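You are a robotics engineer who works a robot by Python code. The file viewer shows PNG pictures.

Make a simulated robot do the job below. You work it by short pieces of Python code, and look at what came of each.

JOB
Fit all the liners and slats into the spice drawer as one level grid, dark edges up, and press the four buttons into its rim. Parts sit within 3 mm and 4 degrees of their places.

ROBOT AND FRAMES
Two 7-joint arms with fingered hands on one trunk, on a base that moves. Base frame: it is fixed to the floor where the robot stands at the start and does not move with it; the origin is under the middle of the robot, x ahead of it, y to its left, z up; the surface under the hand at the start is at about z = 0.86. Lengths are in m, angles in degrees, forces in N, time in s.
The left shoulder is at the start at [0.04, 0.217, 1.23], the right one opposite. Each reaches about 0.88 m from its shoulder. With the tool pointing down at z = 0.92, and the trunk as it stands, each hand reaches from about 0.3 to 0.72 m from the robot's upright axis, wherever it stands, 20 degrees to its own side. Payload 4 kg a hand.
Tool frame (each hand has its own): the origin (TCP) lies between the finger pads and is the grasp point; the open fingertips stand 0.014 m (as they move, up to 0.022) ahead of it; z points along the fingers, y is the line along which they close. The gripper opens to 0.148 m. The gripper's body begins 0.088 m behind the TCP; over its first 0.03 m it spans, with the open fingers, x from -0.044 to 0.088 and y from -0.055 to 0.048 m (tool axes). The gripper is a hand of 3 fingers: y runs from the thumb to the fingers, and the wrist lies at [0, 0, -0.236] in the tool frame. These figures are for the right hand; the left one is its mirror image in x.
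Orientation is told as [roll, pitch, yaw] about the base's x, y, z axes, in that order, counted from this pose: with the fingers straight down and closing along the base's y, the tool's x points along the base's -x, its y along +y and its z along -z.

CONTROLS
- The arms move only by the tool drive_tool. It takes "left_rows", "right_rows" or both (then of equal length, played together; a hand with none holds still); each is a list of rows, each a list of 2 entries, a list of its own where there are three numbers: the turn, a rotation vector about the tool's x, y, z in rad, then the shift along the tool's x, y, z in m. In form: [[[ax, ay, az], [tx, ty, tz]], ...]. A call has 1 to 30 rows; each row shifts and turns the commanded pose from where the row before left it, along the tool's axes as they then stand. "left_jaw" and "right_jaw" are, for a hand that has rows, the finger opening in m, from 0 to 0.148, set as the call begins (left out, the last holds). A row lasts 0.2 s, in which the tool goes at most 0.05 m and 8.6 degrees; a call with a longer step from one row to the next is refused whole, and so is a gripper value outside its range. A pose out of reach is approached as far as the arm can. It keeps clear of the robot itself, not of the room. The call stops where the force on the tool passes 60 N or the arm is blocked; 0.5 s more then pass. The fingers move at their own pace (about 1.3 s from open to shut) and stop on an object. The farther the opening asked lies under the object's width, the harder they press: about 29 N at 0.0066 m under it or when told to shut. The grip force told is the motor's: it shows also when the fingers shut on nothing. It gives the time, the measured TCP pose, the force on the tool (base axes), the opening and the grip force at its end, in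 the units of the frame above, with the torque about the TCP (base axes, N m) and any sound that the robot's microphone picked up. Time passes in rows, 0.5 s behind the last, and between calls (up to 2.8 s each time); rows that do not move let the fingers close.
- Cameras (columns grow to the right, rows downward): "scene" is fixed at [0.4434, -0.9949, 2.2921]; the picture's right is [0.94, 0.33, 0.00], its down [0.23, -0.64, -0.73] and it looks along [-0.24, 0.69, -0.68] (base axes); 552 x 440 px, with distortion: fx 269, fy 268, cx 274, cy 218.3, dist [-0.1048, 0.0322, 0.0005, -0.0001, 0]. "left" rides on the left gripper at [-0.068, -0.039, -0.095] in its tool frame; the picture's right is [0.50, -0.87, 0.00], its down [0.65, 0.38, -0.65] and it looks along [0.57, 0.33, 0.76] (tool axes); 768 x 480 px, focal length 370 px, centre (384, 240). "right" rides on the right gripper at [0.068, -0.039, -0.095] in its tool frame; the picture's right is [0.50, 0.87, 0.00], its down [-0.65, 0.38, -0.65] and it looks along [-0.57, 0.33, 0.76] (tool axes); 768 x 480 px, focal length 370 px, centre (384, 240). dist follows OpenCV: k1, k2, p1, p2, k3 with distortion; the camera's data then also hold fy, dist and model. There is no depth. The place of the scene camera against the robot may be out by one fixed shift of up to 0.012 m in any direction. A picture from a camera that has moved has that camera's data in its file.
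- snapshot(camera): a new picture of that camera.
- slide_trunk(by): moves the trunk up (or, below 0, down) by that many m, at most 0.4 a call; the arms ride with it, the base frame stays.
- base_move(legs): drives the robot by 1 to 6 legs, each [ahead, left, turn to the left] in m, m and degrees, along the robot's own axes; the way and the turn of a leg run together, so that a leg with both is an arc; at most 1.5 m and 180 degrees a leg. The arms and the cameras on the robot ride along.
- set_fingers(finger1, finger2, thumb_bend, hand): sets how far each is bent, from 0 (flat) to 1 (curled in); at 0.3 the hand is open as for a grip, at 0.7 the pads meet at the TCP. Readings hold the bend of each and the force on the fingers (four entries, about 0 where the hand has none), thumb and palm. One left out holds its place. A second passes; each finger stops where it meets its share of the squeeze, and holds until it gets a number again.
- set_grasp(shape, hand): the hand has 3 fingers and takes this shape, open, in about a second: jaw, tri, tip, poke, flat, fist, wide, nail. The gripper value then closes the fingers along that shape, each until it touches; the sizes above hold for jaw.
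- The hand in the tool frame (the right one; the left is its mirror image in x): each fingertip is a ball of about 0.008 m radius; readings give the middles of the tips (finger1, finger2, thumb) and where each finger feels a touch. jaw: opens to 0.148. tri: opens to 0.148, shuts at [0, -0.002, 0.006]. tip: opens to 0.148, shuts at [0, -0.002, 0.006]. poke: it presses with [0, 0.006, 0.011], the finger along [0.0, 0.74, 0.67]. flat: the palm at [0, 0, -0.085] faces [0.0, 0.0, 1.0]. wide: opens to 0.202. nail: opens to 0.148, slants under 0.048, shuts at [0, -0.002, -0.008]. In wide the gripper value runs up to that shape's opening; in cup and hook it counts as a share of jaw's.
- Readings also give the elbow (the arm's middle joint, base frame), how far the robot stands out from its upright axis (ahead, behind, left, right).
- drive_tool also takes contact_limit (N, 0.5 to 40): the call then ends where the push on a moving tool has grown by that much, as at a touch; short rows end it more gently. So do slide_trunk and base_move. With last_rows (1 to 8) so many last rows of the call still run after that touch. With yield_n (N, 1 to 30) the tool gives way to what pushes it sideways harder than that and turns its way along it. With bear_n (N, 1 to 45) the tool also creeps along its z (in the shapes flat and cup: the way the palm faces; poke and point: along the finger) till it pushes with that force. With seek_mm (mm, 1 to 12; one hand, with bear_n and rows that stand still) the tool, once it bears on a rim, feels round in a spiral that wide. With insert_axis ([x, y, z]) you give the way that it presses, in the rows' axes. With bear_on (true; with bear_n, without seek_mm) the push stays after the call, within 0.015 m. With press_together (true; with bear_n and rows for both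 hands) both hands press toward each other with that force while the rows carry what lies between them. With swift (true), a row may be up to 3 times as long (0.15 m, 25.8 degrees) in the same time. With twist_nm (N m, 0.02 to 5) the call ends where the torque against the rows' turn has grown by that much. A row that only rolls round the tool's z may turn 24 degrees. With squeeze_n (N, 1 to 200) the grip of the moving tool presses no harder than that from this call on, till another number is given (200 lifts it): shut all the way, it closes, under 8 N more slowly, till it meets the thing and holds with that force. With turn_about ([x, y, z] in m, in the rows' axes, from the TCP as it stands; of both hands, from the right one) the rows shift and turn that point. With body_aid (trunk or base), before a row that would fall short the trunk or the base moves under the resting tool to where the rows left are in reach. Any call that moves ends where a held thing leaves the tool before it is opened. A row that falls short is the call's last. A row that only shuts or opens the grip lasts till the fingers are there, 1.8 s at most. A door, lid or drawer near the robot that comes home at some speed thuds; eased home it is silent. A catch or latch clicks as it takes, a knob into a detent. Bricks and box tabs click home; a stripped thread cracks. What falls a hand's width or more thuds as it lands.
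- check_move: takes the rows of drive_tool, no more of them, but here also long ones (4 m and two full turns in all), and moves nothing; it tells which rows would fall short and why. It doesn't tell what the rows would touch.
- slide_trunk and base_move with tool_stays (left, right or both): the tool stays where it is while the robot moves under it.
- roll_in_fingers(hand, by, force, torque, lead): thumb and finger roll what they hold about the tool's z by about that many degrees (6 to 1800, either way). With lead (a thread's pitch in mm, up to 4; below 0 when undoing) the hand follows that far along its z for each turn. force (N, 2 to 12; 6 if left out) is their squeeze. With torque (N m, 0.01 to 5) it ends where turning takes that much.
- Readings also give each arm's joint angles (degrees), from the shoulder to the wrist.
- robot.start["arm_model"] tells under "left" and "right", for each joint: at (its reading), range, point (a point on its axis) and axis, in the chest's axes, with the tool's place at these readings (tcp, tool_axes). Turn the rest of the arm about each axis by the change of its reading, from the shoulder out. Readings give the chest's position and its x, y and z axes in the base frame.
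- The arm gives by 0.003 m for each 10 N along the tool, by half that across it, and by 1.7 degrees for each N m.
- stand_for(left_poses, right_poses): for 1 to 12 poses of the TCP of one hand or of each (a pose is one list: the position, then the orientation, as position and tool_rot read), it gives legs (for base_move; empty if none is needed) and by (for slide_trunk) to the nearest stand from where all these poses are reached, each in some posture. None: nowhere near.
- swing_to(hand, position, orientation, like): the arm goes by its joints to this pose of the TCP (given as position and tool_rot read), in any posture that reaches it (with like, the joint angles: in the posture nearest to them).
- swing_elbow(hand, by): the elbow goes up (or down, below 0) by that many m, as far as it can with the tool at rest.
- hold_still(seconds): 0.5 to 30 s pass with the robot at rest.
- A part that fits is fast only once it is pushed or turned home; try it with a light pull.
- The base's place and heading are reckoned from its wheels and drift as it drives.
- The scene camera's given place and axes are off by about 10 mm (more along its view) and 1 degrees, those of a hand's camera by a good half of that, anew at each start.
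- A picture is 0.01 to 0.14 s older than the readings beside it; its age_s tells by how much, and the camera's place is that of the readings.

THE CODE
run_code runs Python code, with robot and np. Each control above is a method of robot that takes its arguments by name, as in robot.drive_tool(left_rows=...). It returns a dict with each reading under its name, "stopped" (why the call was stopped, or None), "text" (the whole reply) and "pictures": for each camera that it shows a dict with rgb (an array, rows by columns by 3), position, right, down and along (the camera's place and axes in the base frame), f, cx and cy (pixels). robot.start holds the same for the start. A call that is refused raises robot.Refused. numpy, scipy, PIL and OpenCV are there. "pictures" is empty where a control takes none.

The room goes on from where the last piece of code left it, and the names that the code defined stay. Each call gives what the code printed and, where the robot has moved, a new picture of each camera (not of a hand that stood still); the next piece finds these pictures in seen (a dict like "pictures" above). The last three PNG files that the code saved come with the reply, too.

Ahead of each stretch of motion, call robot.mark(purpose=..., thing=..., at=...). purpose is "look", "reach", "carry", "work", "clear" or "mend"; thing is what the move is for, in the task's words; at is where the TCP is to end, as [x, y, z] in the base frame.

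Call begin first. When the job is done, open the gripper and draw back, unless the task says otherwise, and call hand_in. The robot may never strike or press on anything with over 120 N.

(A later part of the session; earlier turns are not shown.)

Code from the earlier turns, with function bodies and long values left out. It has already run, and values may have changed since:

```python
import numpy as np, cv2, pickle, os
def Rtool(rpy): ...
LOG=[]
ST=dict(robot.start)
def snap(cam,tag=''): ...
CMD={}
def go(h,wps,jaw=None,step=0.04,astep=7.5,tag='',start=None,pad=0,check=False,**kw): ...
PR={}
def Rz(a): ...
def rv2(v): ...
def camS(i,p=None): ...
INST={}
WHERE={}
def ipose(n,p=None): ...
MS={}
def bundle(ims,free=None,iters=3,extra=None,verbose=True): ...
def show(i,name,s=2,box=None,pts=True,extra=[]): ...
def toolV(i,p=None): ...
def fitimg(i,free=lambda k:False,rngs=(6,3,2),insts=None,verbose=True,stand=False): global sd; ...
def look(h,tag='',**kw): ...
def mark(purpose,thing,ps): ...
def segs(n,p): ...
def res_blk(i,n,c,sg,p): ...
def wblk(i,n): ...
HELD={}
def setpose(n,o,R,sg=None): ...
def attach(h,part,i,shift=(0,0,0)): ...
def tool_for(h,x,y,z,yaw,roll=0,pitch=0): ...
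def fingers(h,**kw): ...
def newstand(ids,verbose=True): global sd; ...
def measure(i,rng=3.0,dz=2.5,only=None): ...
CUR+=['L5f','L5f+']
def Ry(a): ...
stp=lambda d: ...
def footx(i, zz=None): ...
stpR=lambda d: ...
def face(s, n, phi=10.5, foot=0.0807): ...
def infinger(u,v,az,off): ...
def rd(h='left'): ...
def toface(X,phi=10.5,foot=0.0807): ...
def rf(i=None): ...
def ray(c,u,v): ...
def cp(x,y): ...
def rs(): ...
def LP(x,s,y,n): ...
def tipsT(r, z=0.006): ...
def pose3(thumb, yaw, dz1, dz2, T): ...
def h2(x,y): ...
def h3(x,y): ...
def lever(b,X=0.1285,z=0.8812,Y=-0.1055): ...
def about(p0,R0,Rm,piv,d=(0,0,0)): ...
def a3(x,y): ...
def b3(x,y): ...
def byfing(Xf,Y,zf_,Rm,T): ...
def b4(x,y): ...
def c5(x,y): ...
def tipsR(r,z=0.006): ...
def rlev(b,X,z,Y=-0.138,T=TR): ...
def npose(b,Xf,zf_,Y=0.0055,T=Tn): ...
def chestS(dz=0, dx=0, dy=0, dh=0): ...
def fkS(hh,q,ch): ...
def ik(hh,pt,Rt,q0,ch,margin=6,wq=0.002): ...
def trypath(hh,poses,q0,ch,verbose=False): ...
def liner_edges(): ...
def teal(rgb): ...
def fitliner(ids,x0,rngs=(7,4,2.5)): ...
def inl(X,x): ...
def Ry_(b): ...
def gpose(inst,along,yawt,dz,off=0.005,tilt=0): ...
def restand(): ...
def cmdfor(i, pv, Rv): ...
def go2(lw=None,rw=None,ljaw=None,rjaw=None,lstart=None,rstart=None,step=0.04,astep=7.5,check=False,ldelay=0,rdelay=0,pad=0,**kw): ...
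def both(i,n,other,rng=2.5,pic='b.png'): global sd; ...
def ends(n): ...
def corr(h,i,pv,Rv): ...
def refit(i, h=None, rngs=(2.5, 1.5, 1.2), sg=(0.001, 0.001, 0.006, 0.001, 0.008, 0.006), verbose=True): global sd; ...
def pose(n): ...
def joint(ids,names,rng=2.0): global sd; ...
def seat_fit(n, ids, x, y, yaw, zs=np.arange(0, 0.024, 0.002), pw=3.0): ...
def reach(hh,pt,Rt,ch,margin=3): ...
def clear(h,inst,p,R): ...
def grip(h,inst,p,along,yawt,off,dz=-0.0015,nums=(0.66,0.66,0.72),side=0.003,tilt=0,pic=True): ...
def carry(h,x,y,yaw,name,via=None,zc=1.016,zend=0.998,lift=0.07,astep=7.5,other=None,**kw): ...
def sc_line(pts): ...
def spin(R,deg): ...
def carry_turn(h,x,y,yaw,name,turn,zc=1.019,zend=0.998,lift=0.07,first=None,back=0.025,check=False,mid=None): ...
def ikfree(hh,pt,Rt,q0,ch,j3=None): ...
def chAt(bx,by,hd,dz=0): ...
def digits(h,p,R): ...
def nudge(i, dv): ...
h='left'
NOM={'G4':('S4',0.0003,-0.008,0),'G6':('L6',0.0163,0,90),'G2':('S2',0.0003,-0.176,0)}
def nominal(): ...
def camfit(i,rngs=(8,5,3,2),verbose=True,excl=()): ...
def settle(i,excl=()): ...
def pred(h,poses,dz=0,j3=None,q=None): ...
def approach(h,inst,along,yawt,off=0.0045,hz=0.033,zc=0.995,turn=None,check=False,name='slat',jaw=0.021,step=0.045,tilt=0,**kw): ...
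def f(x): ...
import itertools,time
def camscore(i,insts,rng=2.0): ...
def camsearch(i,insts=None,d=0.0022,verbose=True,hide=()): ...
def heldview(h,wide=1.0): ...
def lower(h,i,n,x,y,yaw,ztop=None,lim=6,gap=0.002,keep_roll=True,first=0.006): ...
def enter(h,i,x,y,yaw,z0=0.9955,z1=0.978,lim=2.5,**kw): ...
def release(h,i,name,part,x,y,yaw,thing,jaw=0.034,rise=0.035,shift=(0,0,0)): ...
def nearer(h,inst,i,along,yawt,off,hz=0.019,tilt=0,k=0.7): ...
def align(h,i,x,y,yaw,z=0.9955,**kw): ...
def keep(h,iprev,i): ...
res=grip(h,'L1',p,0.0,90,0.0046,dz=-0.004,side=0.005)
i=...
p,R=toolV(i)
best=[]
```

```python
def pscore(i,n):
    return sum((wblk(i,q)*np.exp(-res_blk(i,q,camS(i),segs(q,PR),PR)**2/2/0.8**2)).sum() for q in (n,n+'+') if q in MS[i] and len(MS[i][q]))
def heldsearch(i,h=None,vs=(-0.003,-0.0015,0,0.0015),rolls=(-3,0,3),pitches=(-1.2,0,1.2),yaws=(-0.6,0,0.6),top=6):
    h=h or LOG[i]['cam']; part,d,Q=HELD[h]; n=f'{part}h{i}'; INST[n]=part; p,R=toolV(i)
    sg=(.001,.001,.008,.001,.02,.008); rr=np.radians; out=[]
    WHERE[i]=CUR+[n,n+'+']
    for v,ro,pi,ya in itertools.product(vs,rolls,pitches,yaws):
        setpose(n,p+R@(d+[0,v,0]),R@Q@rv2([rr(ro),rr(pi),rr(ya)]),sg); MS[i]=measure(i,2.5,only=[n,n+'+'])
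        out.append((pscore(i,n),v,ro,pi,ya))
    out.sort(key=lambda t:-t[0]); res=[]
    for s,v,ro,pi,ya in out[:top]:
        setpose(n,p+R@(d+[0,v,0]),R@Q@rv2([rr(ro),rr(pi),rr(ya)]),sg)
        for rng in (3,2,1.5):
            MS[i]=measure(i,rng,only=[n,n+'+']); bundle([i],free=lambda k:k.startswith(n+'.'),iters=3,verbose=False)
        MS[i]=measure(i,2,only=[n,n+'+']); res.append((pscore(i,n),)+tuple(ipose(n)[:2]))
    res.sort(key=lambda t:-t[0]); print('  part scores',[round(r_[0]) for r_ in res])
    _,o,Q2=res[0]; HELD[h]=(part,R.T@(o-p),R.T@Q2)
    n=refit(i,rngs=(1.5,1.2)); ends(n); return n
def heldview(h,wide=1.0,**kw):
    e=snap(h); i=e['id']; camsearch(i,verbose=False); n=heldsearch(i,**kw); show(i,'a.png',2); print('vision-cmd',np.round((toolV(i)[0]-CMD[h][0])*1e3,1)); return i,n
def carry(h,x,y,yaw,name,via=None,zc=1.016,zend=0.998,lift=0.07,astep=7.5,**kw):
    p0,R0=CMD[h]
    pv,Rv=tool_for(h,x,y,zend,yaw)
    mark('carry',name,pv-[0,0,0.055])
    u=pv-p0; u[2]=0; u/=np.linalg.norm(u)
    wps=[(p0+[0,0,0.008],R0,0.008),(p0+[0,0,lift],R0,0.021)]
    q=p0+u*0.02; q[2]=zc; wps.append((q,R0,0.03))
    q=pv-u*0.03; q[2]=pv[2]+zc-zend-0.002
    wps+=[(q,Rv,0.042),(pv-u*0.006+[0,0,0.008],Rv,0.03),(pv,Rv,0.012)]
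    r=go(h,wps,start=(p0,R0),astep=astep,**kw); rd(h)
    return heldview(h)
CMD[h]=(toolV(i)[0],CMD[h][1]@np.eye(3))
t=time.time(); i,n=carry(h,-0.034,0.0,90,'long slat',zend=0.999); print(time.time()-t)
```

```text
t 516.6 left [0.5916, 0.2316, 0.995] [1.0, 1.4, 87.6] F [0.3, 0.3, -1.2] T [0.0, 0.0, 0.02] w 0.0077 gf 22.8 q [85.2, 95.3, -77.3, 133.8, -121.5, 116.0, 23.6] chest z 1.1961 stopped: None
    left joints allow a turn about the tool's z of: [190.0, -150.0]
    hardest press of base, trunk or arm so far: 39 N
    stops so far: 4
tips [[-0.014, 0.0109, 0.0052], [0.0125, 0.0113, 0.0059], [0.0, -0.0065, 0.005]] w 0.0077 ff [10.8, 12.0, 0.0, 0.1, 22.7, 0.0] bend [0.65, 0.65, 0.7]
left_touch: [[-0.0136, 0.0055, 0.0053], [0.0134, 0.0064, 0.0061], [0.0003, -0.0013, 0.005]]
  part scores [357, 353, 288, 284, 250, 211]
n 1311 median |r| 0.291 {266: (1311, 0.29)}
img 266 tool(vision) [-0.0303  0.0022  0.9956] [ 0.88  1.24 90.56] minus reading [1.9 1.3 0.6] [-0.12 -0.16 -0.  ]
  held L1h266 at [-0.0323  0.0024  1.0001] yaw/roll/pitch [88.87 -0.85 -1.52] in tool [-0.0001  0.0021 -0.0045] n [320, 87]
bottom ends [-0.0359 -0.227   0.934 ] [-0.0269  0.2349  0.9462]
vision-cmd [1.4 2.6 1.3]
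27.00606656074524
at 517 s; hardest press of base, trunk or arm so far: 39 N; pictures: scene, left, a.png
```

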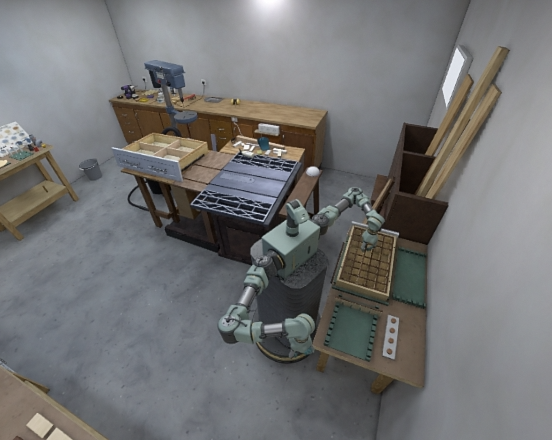

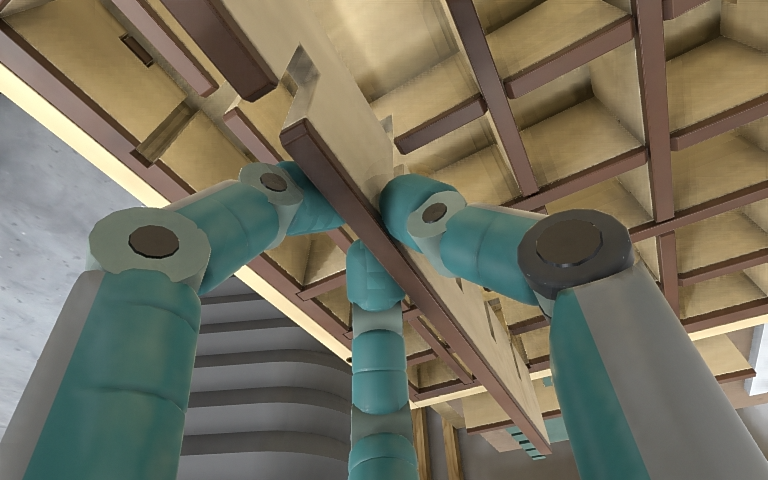

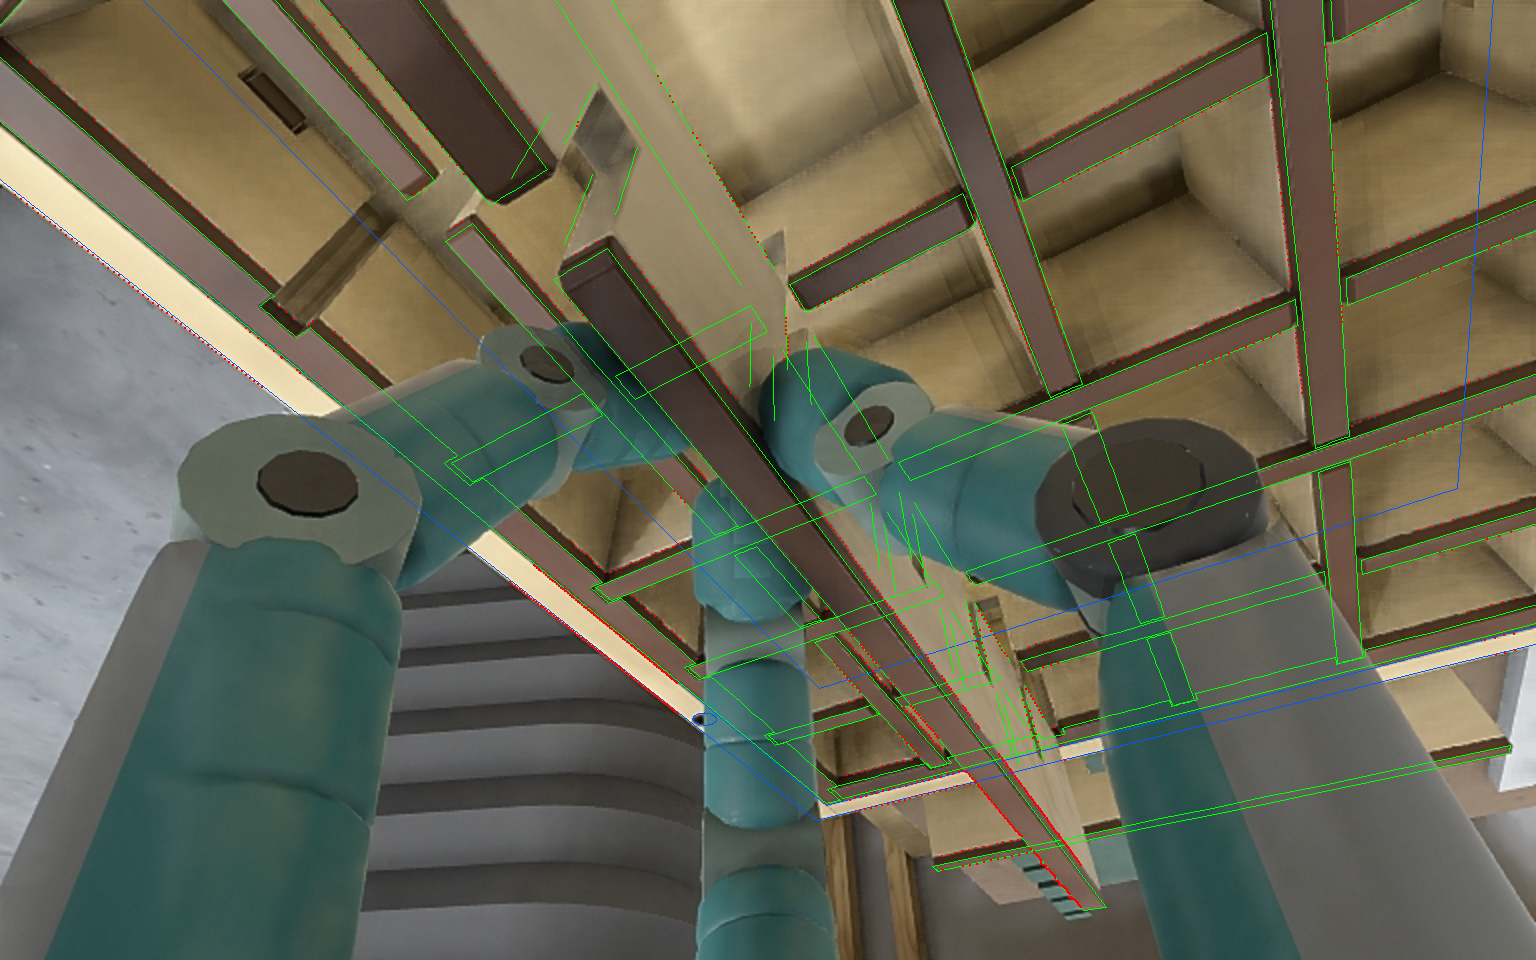

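```python
i,n=align(h,i,-0.0341,0.0,90.05,z=0.9955)
```

```text
t 517.7 left [0.5901, 0.2297, 0.9896] [2.0, 2.8, 88.8] F [-0.2, -1.4, -1.7] T [0.03, 0.01, -0.02] w 0.0077 gf 22.8 q [84.8, 95.7, -78.3, 133.3, -119.5, 113.5, 25.1] chest z 1.1961 stopped: None
    left joints allow a turn about the tool's z of: [190.0, -140.0]
    hardest press of base, trunk or arm so far: 39 N
    stops so far: 4
  part scores [367, 354, 354, 321, 316, 288]
n 1326 median |r| 0.341 {267: (1326, 0.34)}
img 267 tool(vision) [-3.270e-02 -5.000e-04  9.907e-01] [ 1.89  2.6  91.67] minus reading [0.9 0.6 1.1] [-0.11 -0.2  -0.09]
  held L1h267 at [-3.480e-02 -9.000e-04  9.949e-01] yaw/roll/pitch [ 8.986e+01  5.000e-02 -3.000e-01] in tool [ 0.0006  0.0022 -0.0041] n [326, 109]
bottom ends [-0.0354 -0.2317  0.9337] [-0.0343  0.2305  0.9361]
vision-cmd [0.8 2.4 1. ]
at 518 s; hardest press of base, trunk or arm so far: 39 N; pictures: scene, left, a.png
```

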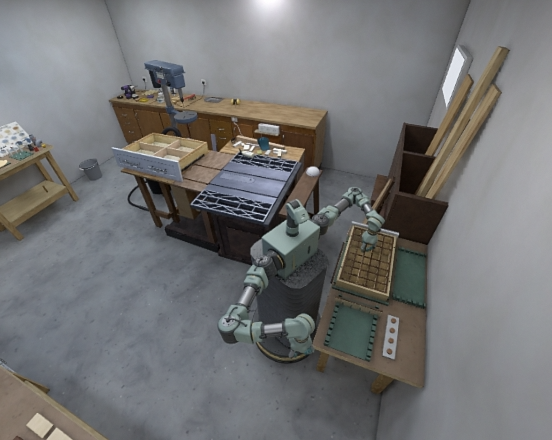

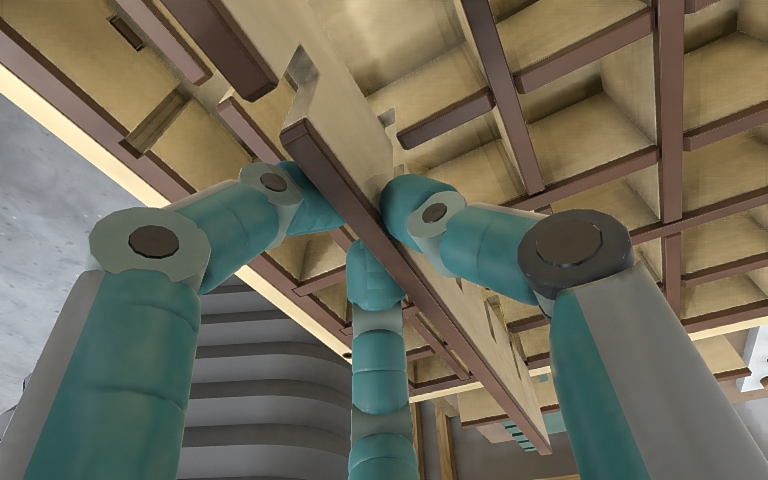

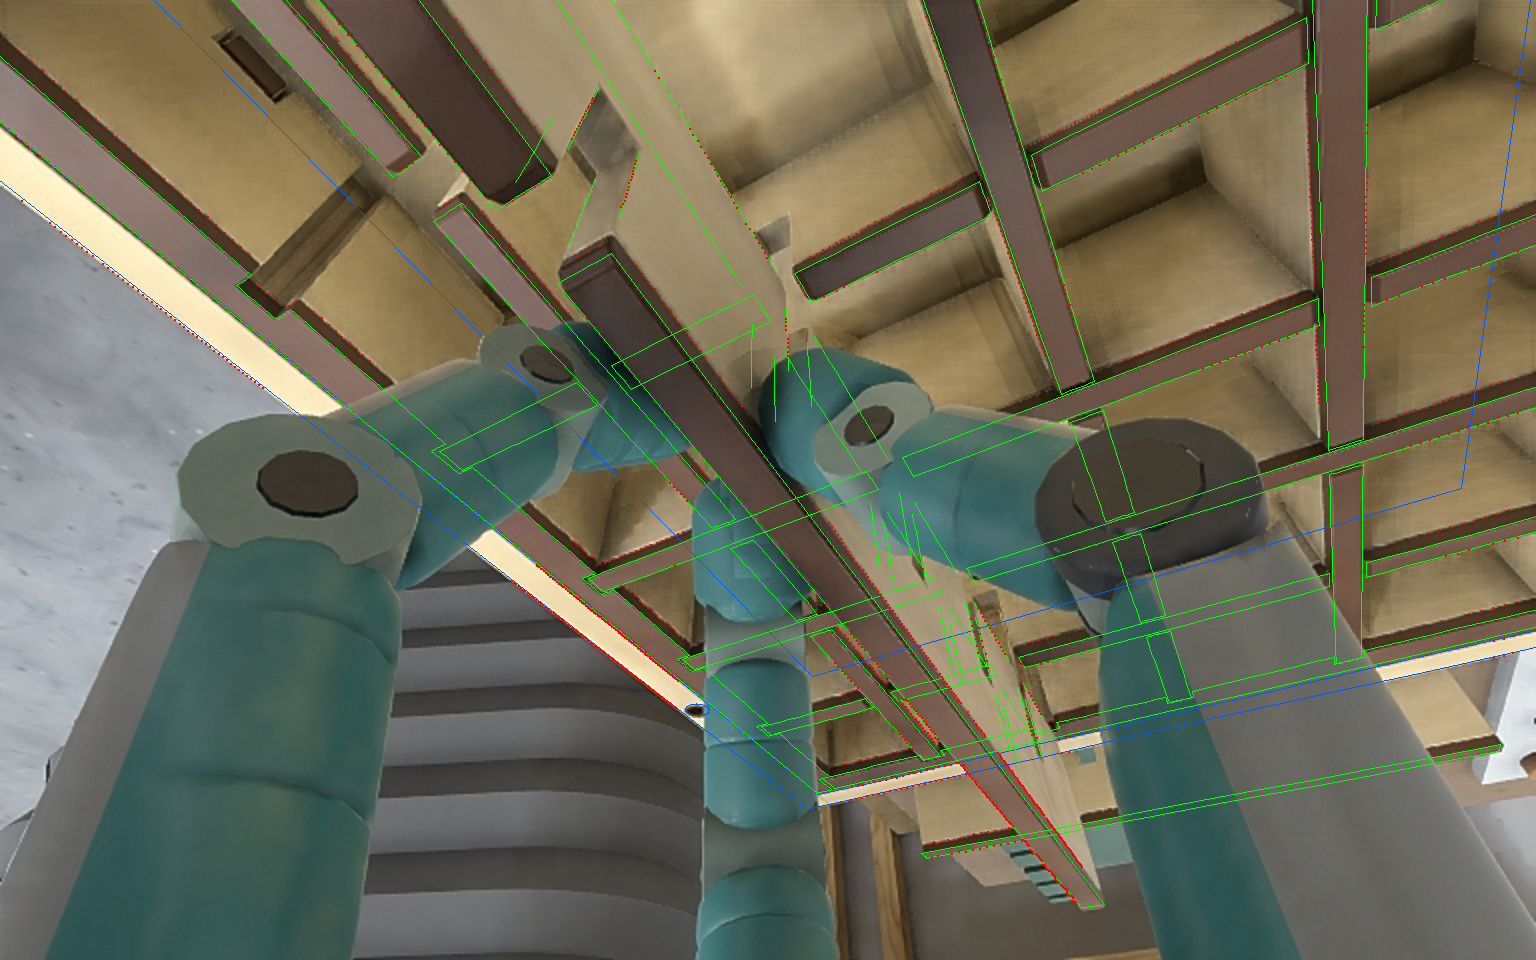

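```python
i,n,r=enter(h,i,-0.0340,0.0,90.0,z0=0.9945,z1=0.977)
```

```text
t 520.1 left [0.5916, 0.2294, 0.9711] [1.9, 3.1, 88.8] F [-0.8, -0.3, -1.6] T [0.01, 0.02, -0.01] w 0.0077 gf 23.0 q [82.8, 96.1, -80.8, 133.3, -119.5, 108.0, 27.1] chest z 1.1961 stopped: None
    left joints allow a turn about the tool's z of: [200.0, -140.0]
    hardest press of base, trunk or arm so far: 39 N
    stops so far: 4
tips [[-0.014, 0.0109, 0.0052], [0.0125, 0.0113, 0.0059], [0.0, -0.0065, 0.005]] w 0.0077 ff [10.7, 12.0, 0.0, 0.0, 22.6, 0.1] bend [0.65, 0.65, 0.7]
left_touch: [[-0.013, 0.0046, 0.0052], [0.0122, 0.0066, 0.0063], [-0.0002, -0.0019, 0.005]]
  part scores [360, 358, 348, 295, 293, 280]
n 1239 median |r| 0.359 {268: (1239, 0.36)}
img 268 tool(vision) [-3.120e-02 -5.000e-04  9.721e-01] [ 1.9   3.12 91.7 ] minus reading [0.8 0.8 1. ] [ 0.    0.02 -0.05]
  held L1h268 at [-3.320e-02 -8.000e-04  9.764e-01] yaw/roll/pitch [89.85  0.28  0.41] in tool [ 0.0005  0.0021 -0.0043] n [303, 101]
bottom ends [-0.0341 -0.2323  0.9181] [-0.0329  0.2299  0.9148]
vision-cmd [1.5 1.5 0.3]
at 520 s; hardest press of base, trunk or arm so far: 39 N; pictures: scene, left, a.png
```

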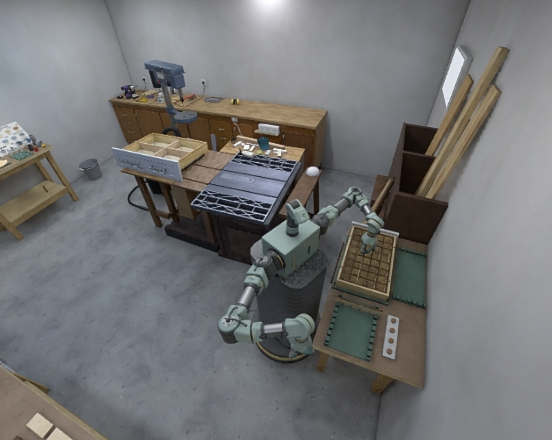

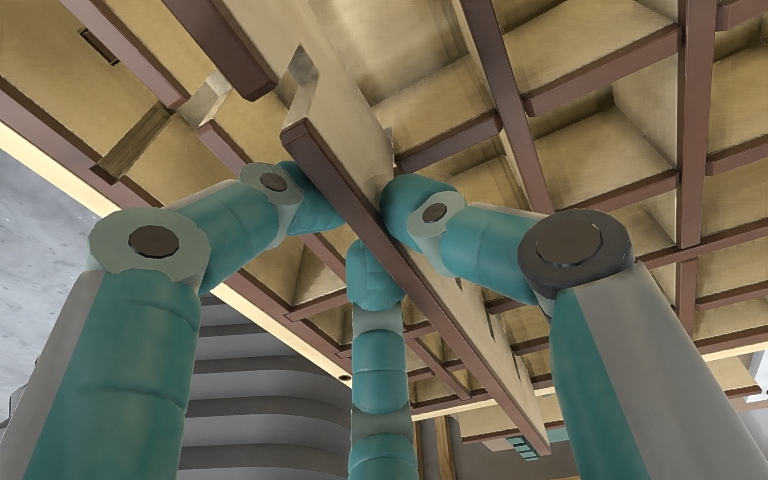

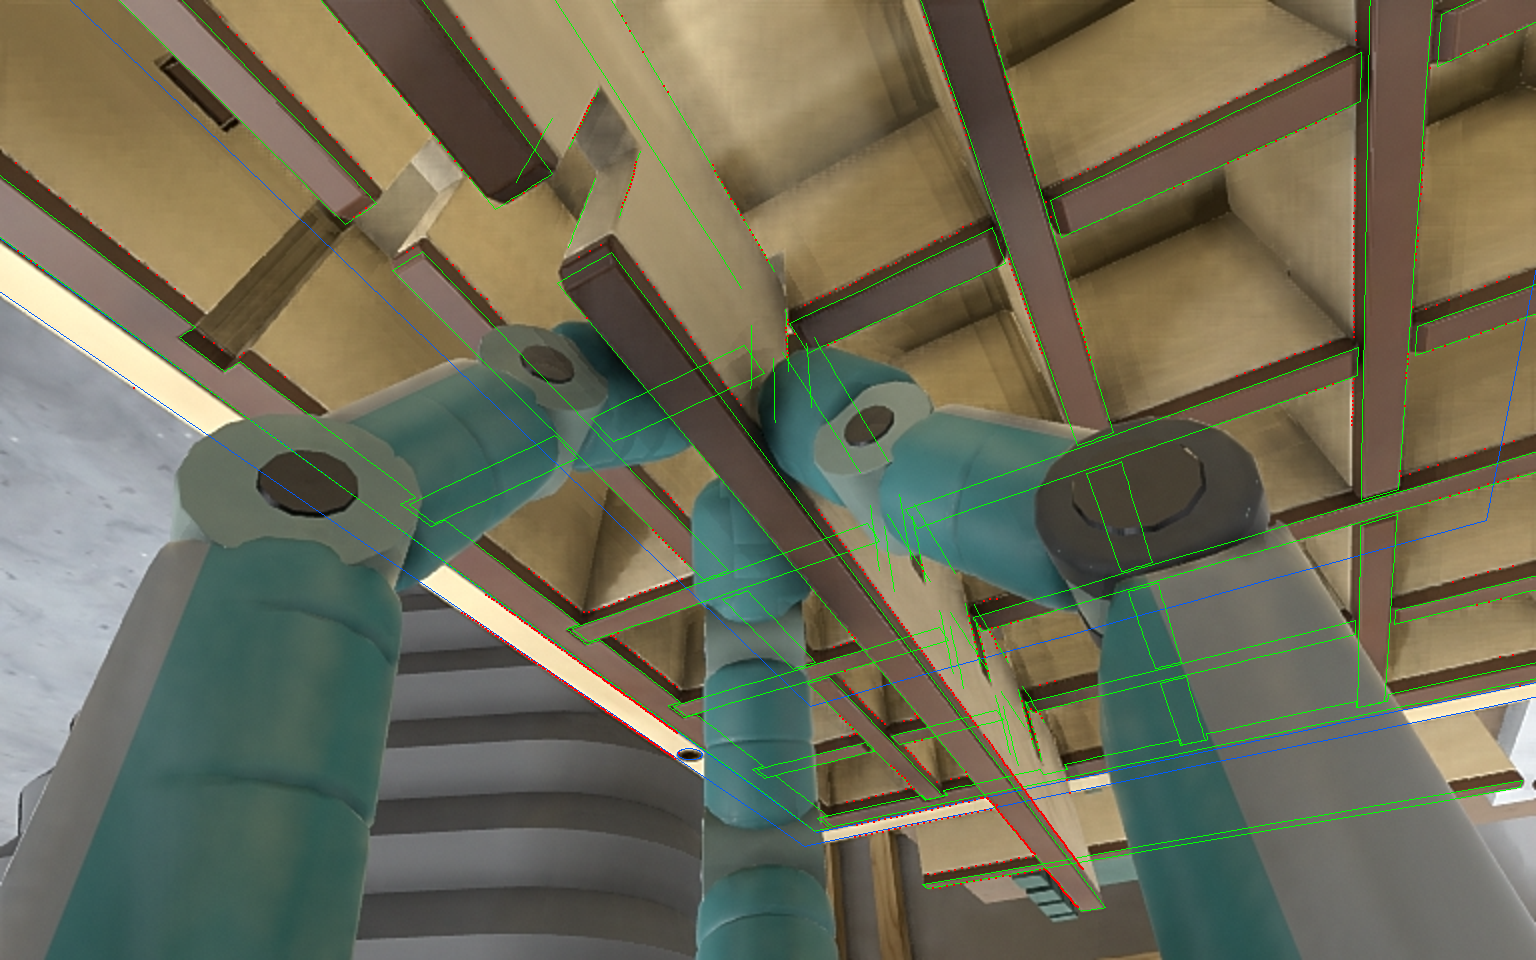

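```python
i,n,r=lower(h,i,n,-0.0338,-0.0002,89.95,gap=0.0015,lim=9)
```

```text
ztop 0.9513
t 522.6 left [0.5887, 0.2306, 0.9487] [1.7, 2.5, 88.8] F [0.2, 0.0, -0.9] T [-0.01, -0.01, 0.03] w 0.0076 gf 23.1 q [80.2, 96.1, -83.3, 133.7, -120.9, 103.1, 29.8] chest z 1.1961 stopped: stopped in row 8 (left hand): the force on the tool changed by as much as was asked; the commanded pose now lies on the row's line, as far along as the tool got
    left joints allow a turn about the tool's z of: [200.0, -140.0]
    hardest press of base, trunk or arm so far: 39 N
    stops so far: 4
    stopped in row 8 (left hand): the force on the tool changed by as much as was asked; the commanded pose now lies on the row's line, as far along as the tool got
tips [[-0.0154, 0.0103, 0.0044], [0.0125, 0.0113, 0.0059], [0.0, -0.0065, 0.005]] w 0.0076 ff [11.0, 12.0, 0.0, 0.1, 23.3, 0.1] bend [0.65, 0.65, 0.69]
left_touch: [[-0.0151, 0.0045, 0.0054], [0.013, 0.0057, 0.0066], [0.0004, -0.0018, 0.0057]]
  part scores [317, 314, 313, 298, 257, 255]
n 1209 median |r| 0.270 {269: (1209, 0.27)}
img 269 tool(vision) [-3.190e-02  9.000e-04  9.499e-01] [ 1.8   2.56 91.7 ] minus reading [3.2 1.2 1.2] [ 0.1   0.06 -0.06]
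  held L1h269 at [-3.380e-02  8.000e-04  9.543e-01] yaw/roll/pitch [ 8.971e+01 -2.500e-01  1.000e-02] in tool [ 0.0002  0.0021 -0.0044] n [283, 79]
bottom ends [-0.0347 -0.2302  0.8944] [-0.0324  0.2319  0.8943]
vision-cmd [1.5 2.3 3.2]
at 523 s; hardest press of base, trunk or arm so far: 39 N; pictures: scene, left, a.png
```

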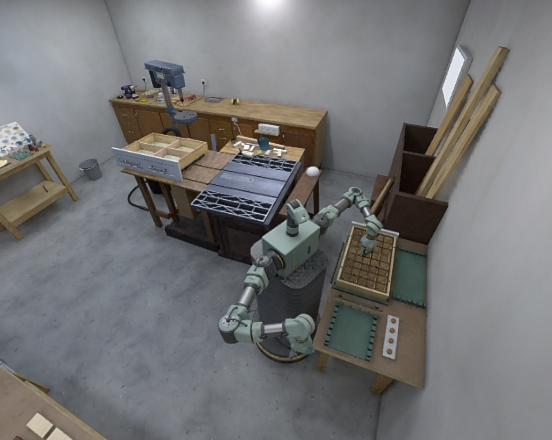

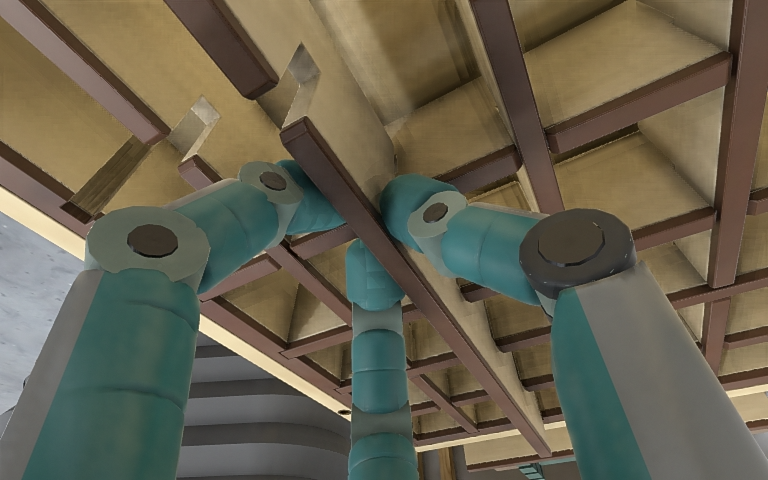

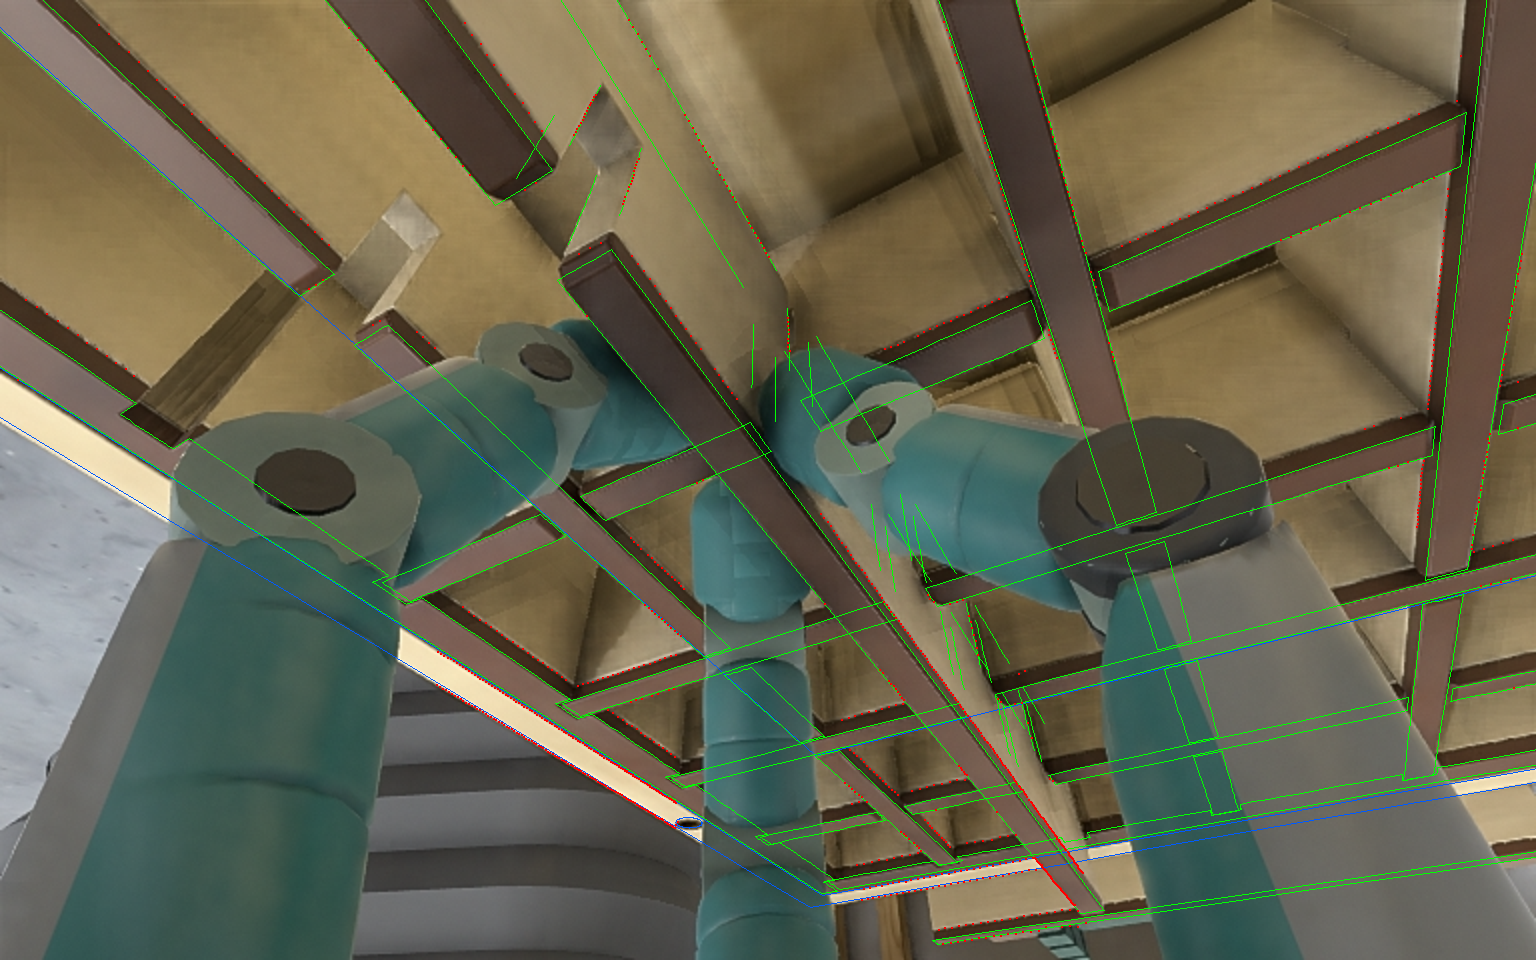

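```python
CMD[h]=toolV(i)
i=release(h,i,'G11','L1',-0.0338,0,90,'long slat')
```

```text
t 525.0 left [0.5898, 0.2316, 0.9868] [1.6, 2.5, 88.8] F [0.2, -0.3, 0.2] T [0.02, 0.0, -0.01] w 0.034 gf 0.0 q [82.5, 96.2, -77.2, 133.7, -119.6, 111.9, 25.8] chest z 1.1962 stopped: None
    left joints allow a turn about the tool's z of: [200.0, -140.0]
    hardest press of base, trunk or arm so far: 39 N
    stops so far: 4
[]
scores [1247, 1246, 1243, 1241, 1241, 1238, 1222, 1076, 1013, 827]
n 1217 median |r| 0.524 {270: (1217, 0.52)}
img 270 tool(vision) [-0.033   0.0014  0.9865] [ 1.66  2.46 91.72] minus reading [ 1.   0.6 -0.3] [ 0.06 -0.04 -0.04]
G11 [-3.40e-02 -4.00e-04  9.32e-01] yaw/roll/pitch [ 8.986e+01 -4.000e-02  9.000e-02]
  end heights over flush mm [1.2 0.4] coarse 0.002 0.0
at 525 s; hardest press of base, trunk or arm so far: 39 N; pictures: scene, left, a.png
```

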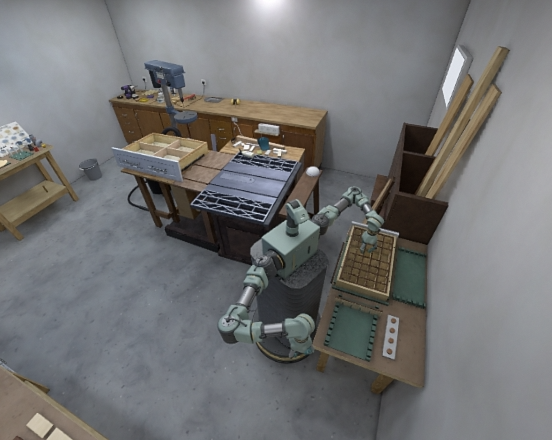

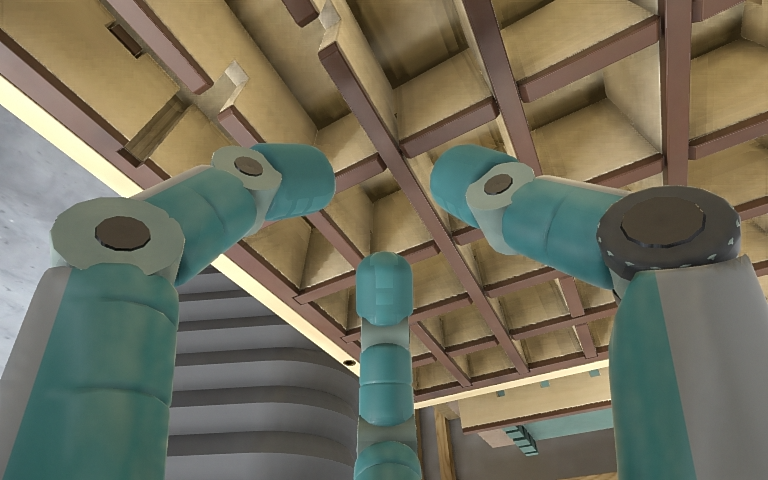

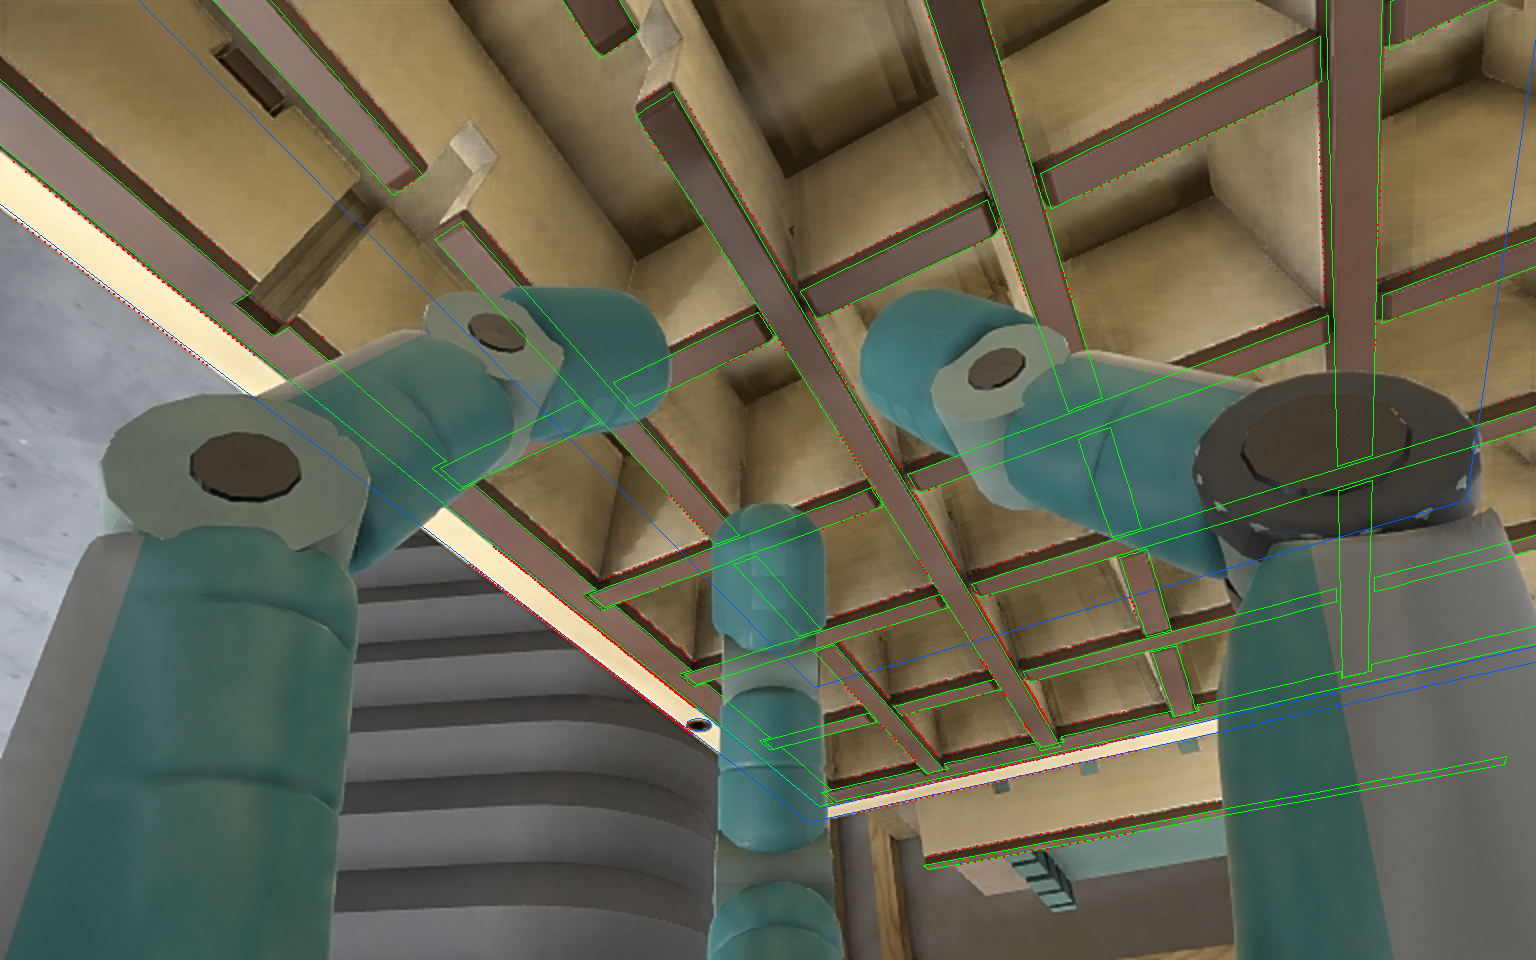

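```python
NOM['G11']=('L1',-0.0339,0,89.95); nominal(); CMD[h]=(toolV(i)[0],CMD[h][1])
r=approach(h,'S8',0,0,name='short slat',jaw=0.022)
i,p,R=look(h,rngs=(10,6,3,2)); p,R=camsearch(i); p,R=fitimg(i,free=lambda k:k.startswith('S8.'),rngs=(3,2),insts=CUR+['S8+']); pose('S8'); clear(h,'S8',p,R); show(i,'a.png',2); print('vision-cmd',np.round((p-CMD[h][0])*1e3,1))
```

```text
t 529.1 left [0.6059, -0.1231, 0.9574] [-0.2, 0.1, -2.8] F [-0.3, -0.2, 0.3] T [-0.02, 0.03, 0.02] w 0.0224 gf 0.0 q [87.2, 32.2, -88.0, 114.1, -128.2, 111.1, -21.5] chest z 1.2011 stopped: None
    left joints allow a turn about the tool's z of: [160.0, -220.0]
    hardest press of base, trunk or arm so far: 39 N
    stops so far: 4
n 651 median |r| 0.243 {271: (651, 0.24)}
img 271 tool(vision) [ 8.000e-04 -3.507e-01  9.557e-01] [-0.09  0.14  0.16] minus reading [ 0.4  1.9 -1.7] [0.11 0.04 0.  ]
scores [479, 478, 477, 477, 477, 476, 476, 476, 476, 475]
n 649 median |r| 0.233 {271: (649, 0.23)}
img 271 tool(vision) [ 8.000e-04 -3.507e-01  9.557e-01] [-0.09  0.14  0.16] minus reading [ 0.3  1.9 -1.7] [ 0.11  0.04 -0.  ]
n 693 median |r| 0.168 {271: (693, 0.17)}
img 271 tool(vision) [ 0.0011 -0.3513  0.956 ] [-0.06  0.09  0.09] minus reading [ 0.7  1.3 -1.4] [ 0.14 -0.01 -0.07]
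S8 [ 5.000e-04 -3.560e-01  9.249e-01] yaw/roll/pitch [-0.08  0.28  0.  ]
  tip along 16.2  gap 2.3  height 25.2
  tip along -15.1  gap 1.7  height 24.9
  tip along 1.3  gap 2.5  height 25.2
vision-cmd [ 1.  -0.3 -2. ]
at 529 s; hardest press of base, trunk or arm so far: 39 N; pictures: scene, left, a.png
```

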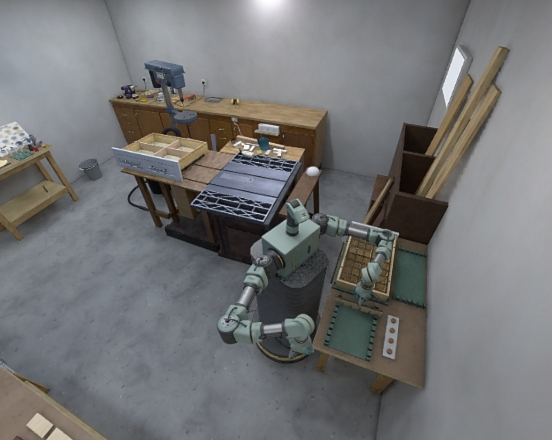

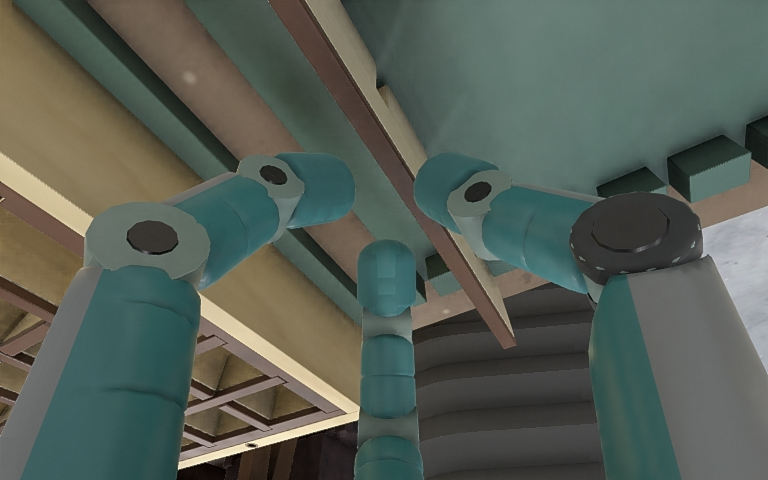

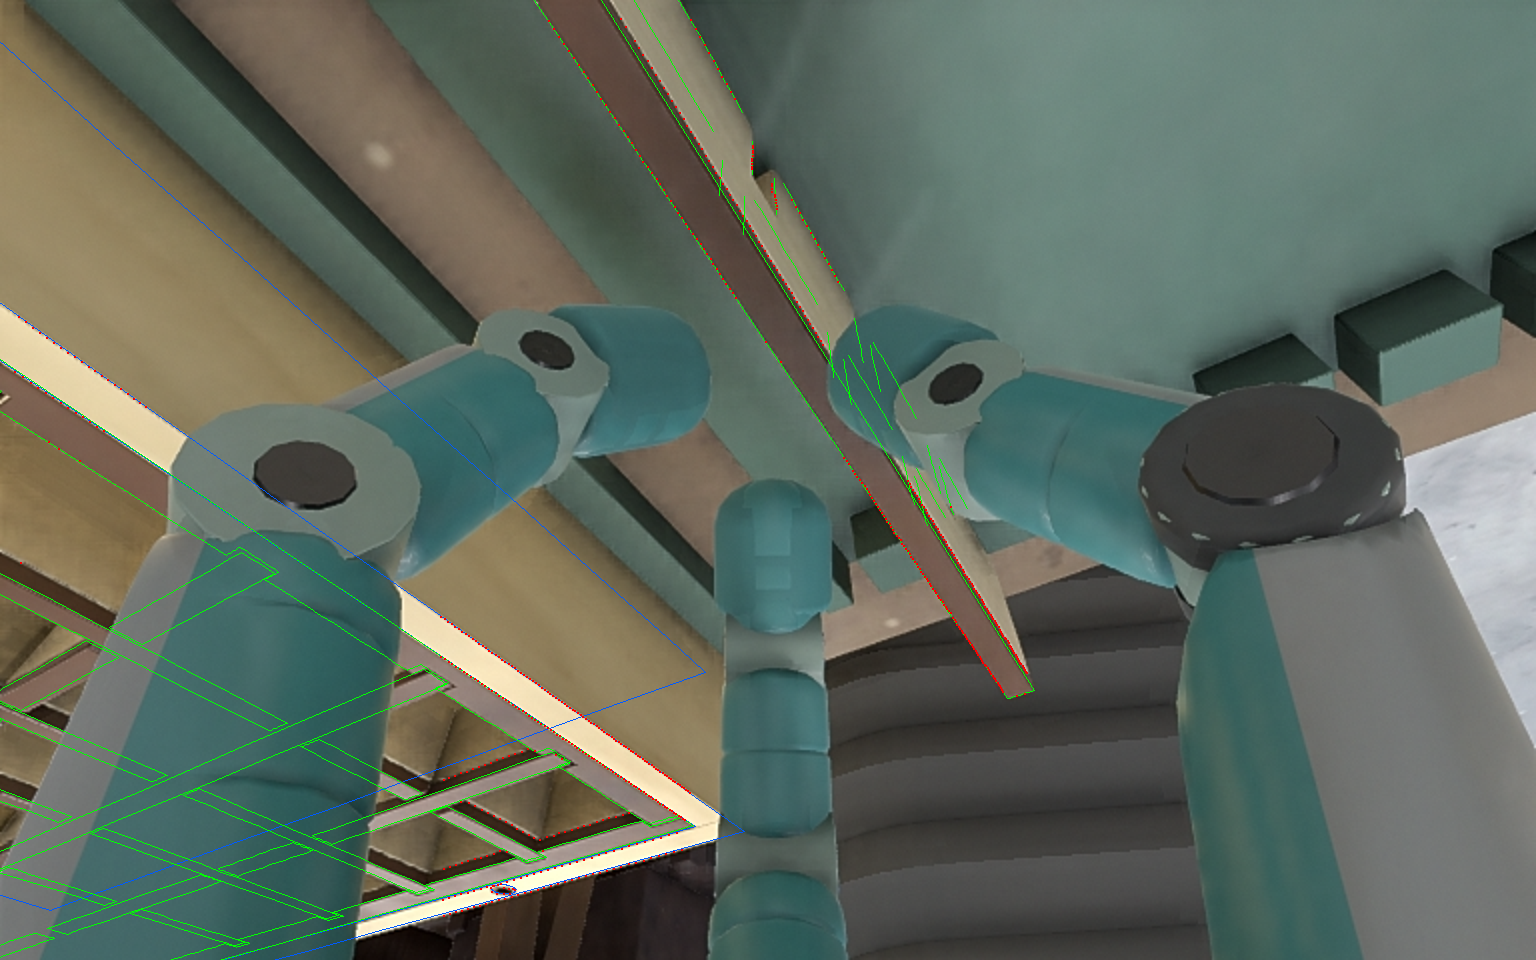

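```python
def grip(h,inst,p,along,yawt,off,dz=-0.0015,nums=(0.66,0.66,0.72),side=0.003,tilt=0):
    pc,Rc=CMD[h]; d=pc-p
    pg,Rg=gpose(inst,along,yawt,dz,off=off,tilt=tilt); yv=Rtool([0,0,yawt])[:,1]
    r=go(h,[(pg+d+[0,0,0.020],Rc,0.005),(pg+d+[0,0,0.004],Rc,0.005),(pg+d-side*yv,Rc,0.005)],start=CMD[h],contact_limit=6)
    rd(h)
    if r['stopped']: return None
    r=fingers(h,finger1=nums[0],finger2=nums[1],thumb_bend=nums[2])
    e=snap(h); i=e['id']; camsearch(i,insts=[c for c in CUR if c!=inst],verbose=False)
    p,R=toolV(i); o,Q=ipose(inst); tp=np.array(ST[h+'_fingertips']); mid=p+R@((tp[0]+tp[1])/4+tp[2]/2)
    attach(h,inst,i,shift=Q[:,1]*((mid-o)@Q[:,1])); n=heldsearch(i,vs=(-0.002,-0.001,0,0.001,0.002),rolls=(-4.5,-3,-1.5,0,1.5,3,4.5),pitches=(0,),yaws=(0,))
    show(i,'a.png',2)
    return i,n
res=grip(h,'S8',p,0.0,0,0.0045,dz=-0.002,side=0.005); print(res)
if res: i,n=res
```

```text
t 531.3 left [0.6066, -0.127, 0.923] [-0.1, 0.1, -2.8] F [-0.4, 0.2, 0.0] T [-0.01, 0.0, -0.01] w 0.0225 gf 0.1 q [83.8, 31.3, -89.7, 112.8, -130.9, 108.2, -20.3] chest z 1.2011 stopped: None
    left joints allow a turn about the tool's z of: [160.0, -220.0]
    hardest press of base, trunk or arm so far: 39 N
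    stops so far: 4
tips [[-0.0169, 0.009, 0.0063], [0.0169, 0.0087, 0.0063], [-0.0006, -0.0192, 0.006]] w 0.0225 ff [0.2, 0.3, 0.0, 0.0, 0.0, 0.0] bend [0.64, 0.64, 0.64]
t 532.3 left [0.6065, -0.1268, 0.9233] [-0.1, 0.2, -2.8] F [-0.4, 0.3, 0.4] T [0.08, 0.06, 0.0] w 0.008 gf 21.7 q [83.8, 31.3, -89.7, 112.7, -130.8, 108.3, -20.3] chest z 1.2011 stopped: None
    hardest press of base, trunk or arm so far: 39 N
    stops so far: 4
   tips [[-0.0138, 0.0107, 0.0068], [0.0134, 0.0105, 0.0089], [-0.0003, -0.006, 0.0053]] ff [10.6, 11.4, 0.0, 0.0, 21.3, 0.0] bend [0.64, 0.64, 0.7] [[-0.014, 0.0059, 0.0076], [0.0136, 0.006, 0.0075], [0.0005, -0.0012, 0.0057]]
  part scores [265, 265, 264, 220, 207, 205]
n 551 median |r| 0.112 {272: (551, 0.11)}
img 272 tool(vision) [ 0.0019 -0.3576  0.9236] [0.09 0.23 0.03] minus reading [ 0.7 -1.3  0.3] [ 0.19  0.03 -0.12]
  held S8h272 at [ 0.0012 -0.3543  0.9244] yaw/roll/pitch [ 0.03 -2.21  0.49] in tool [ 0.0007  0.0033 -0.0008] n [290, 64]
bottom ends [-0.131  -0.3567  0.8655] [ 0.1323 -0.3566  0.8633]
(272, 'S8h272')
at 532 s; hardest press of base, trunk or arm so far: 39 N; pictures: scene, left, a.png
```

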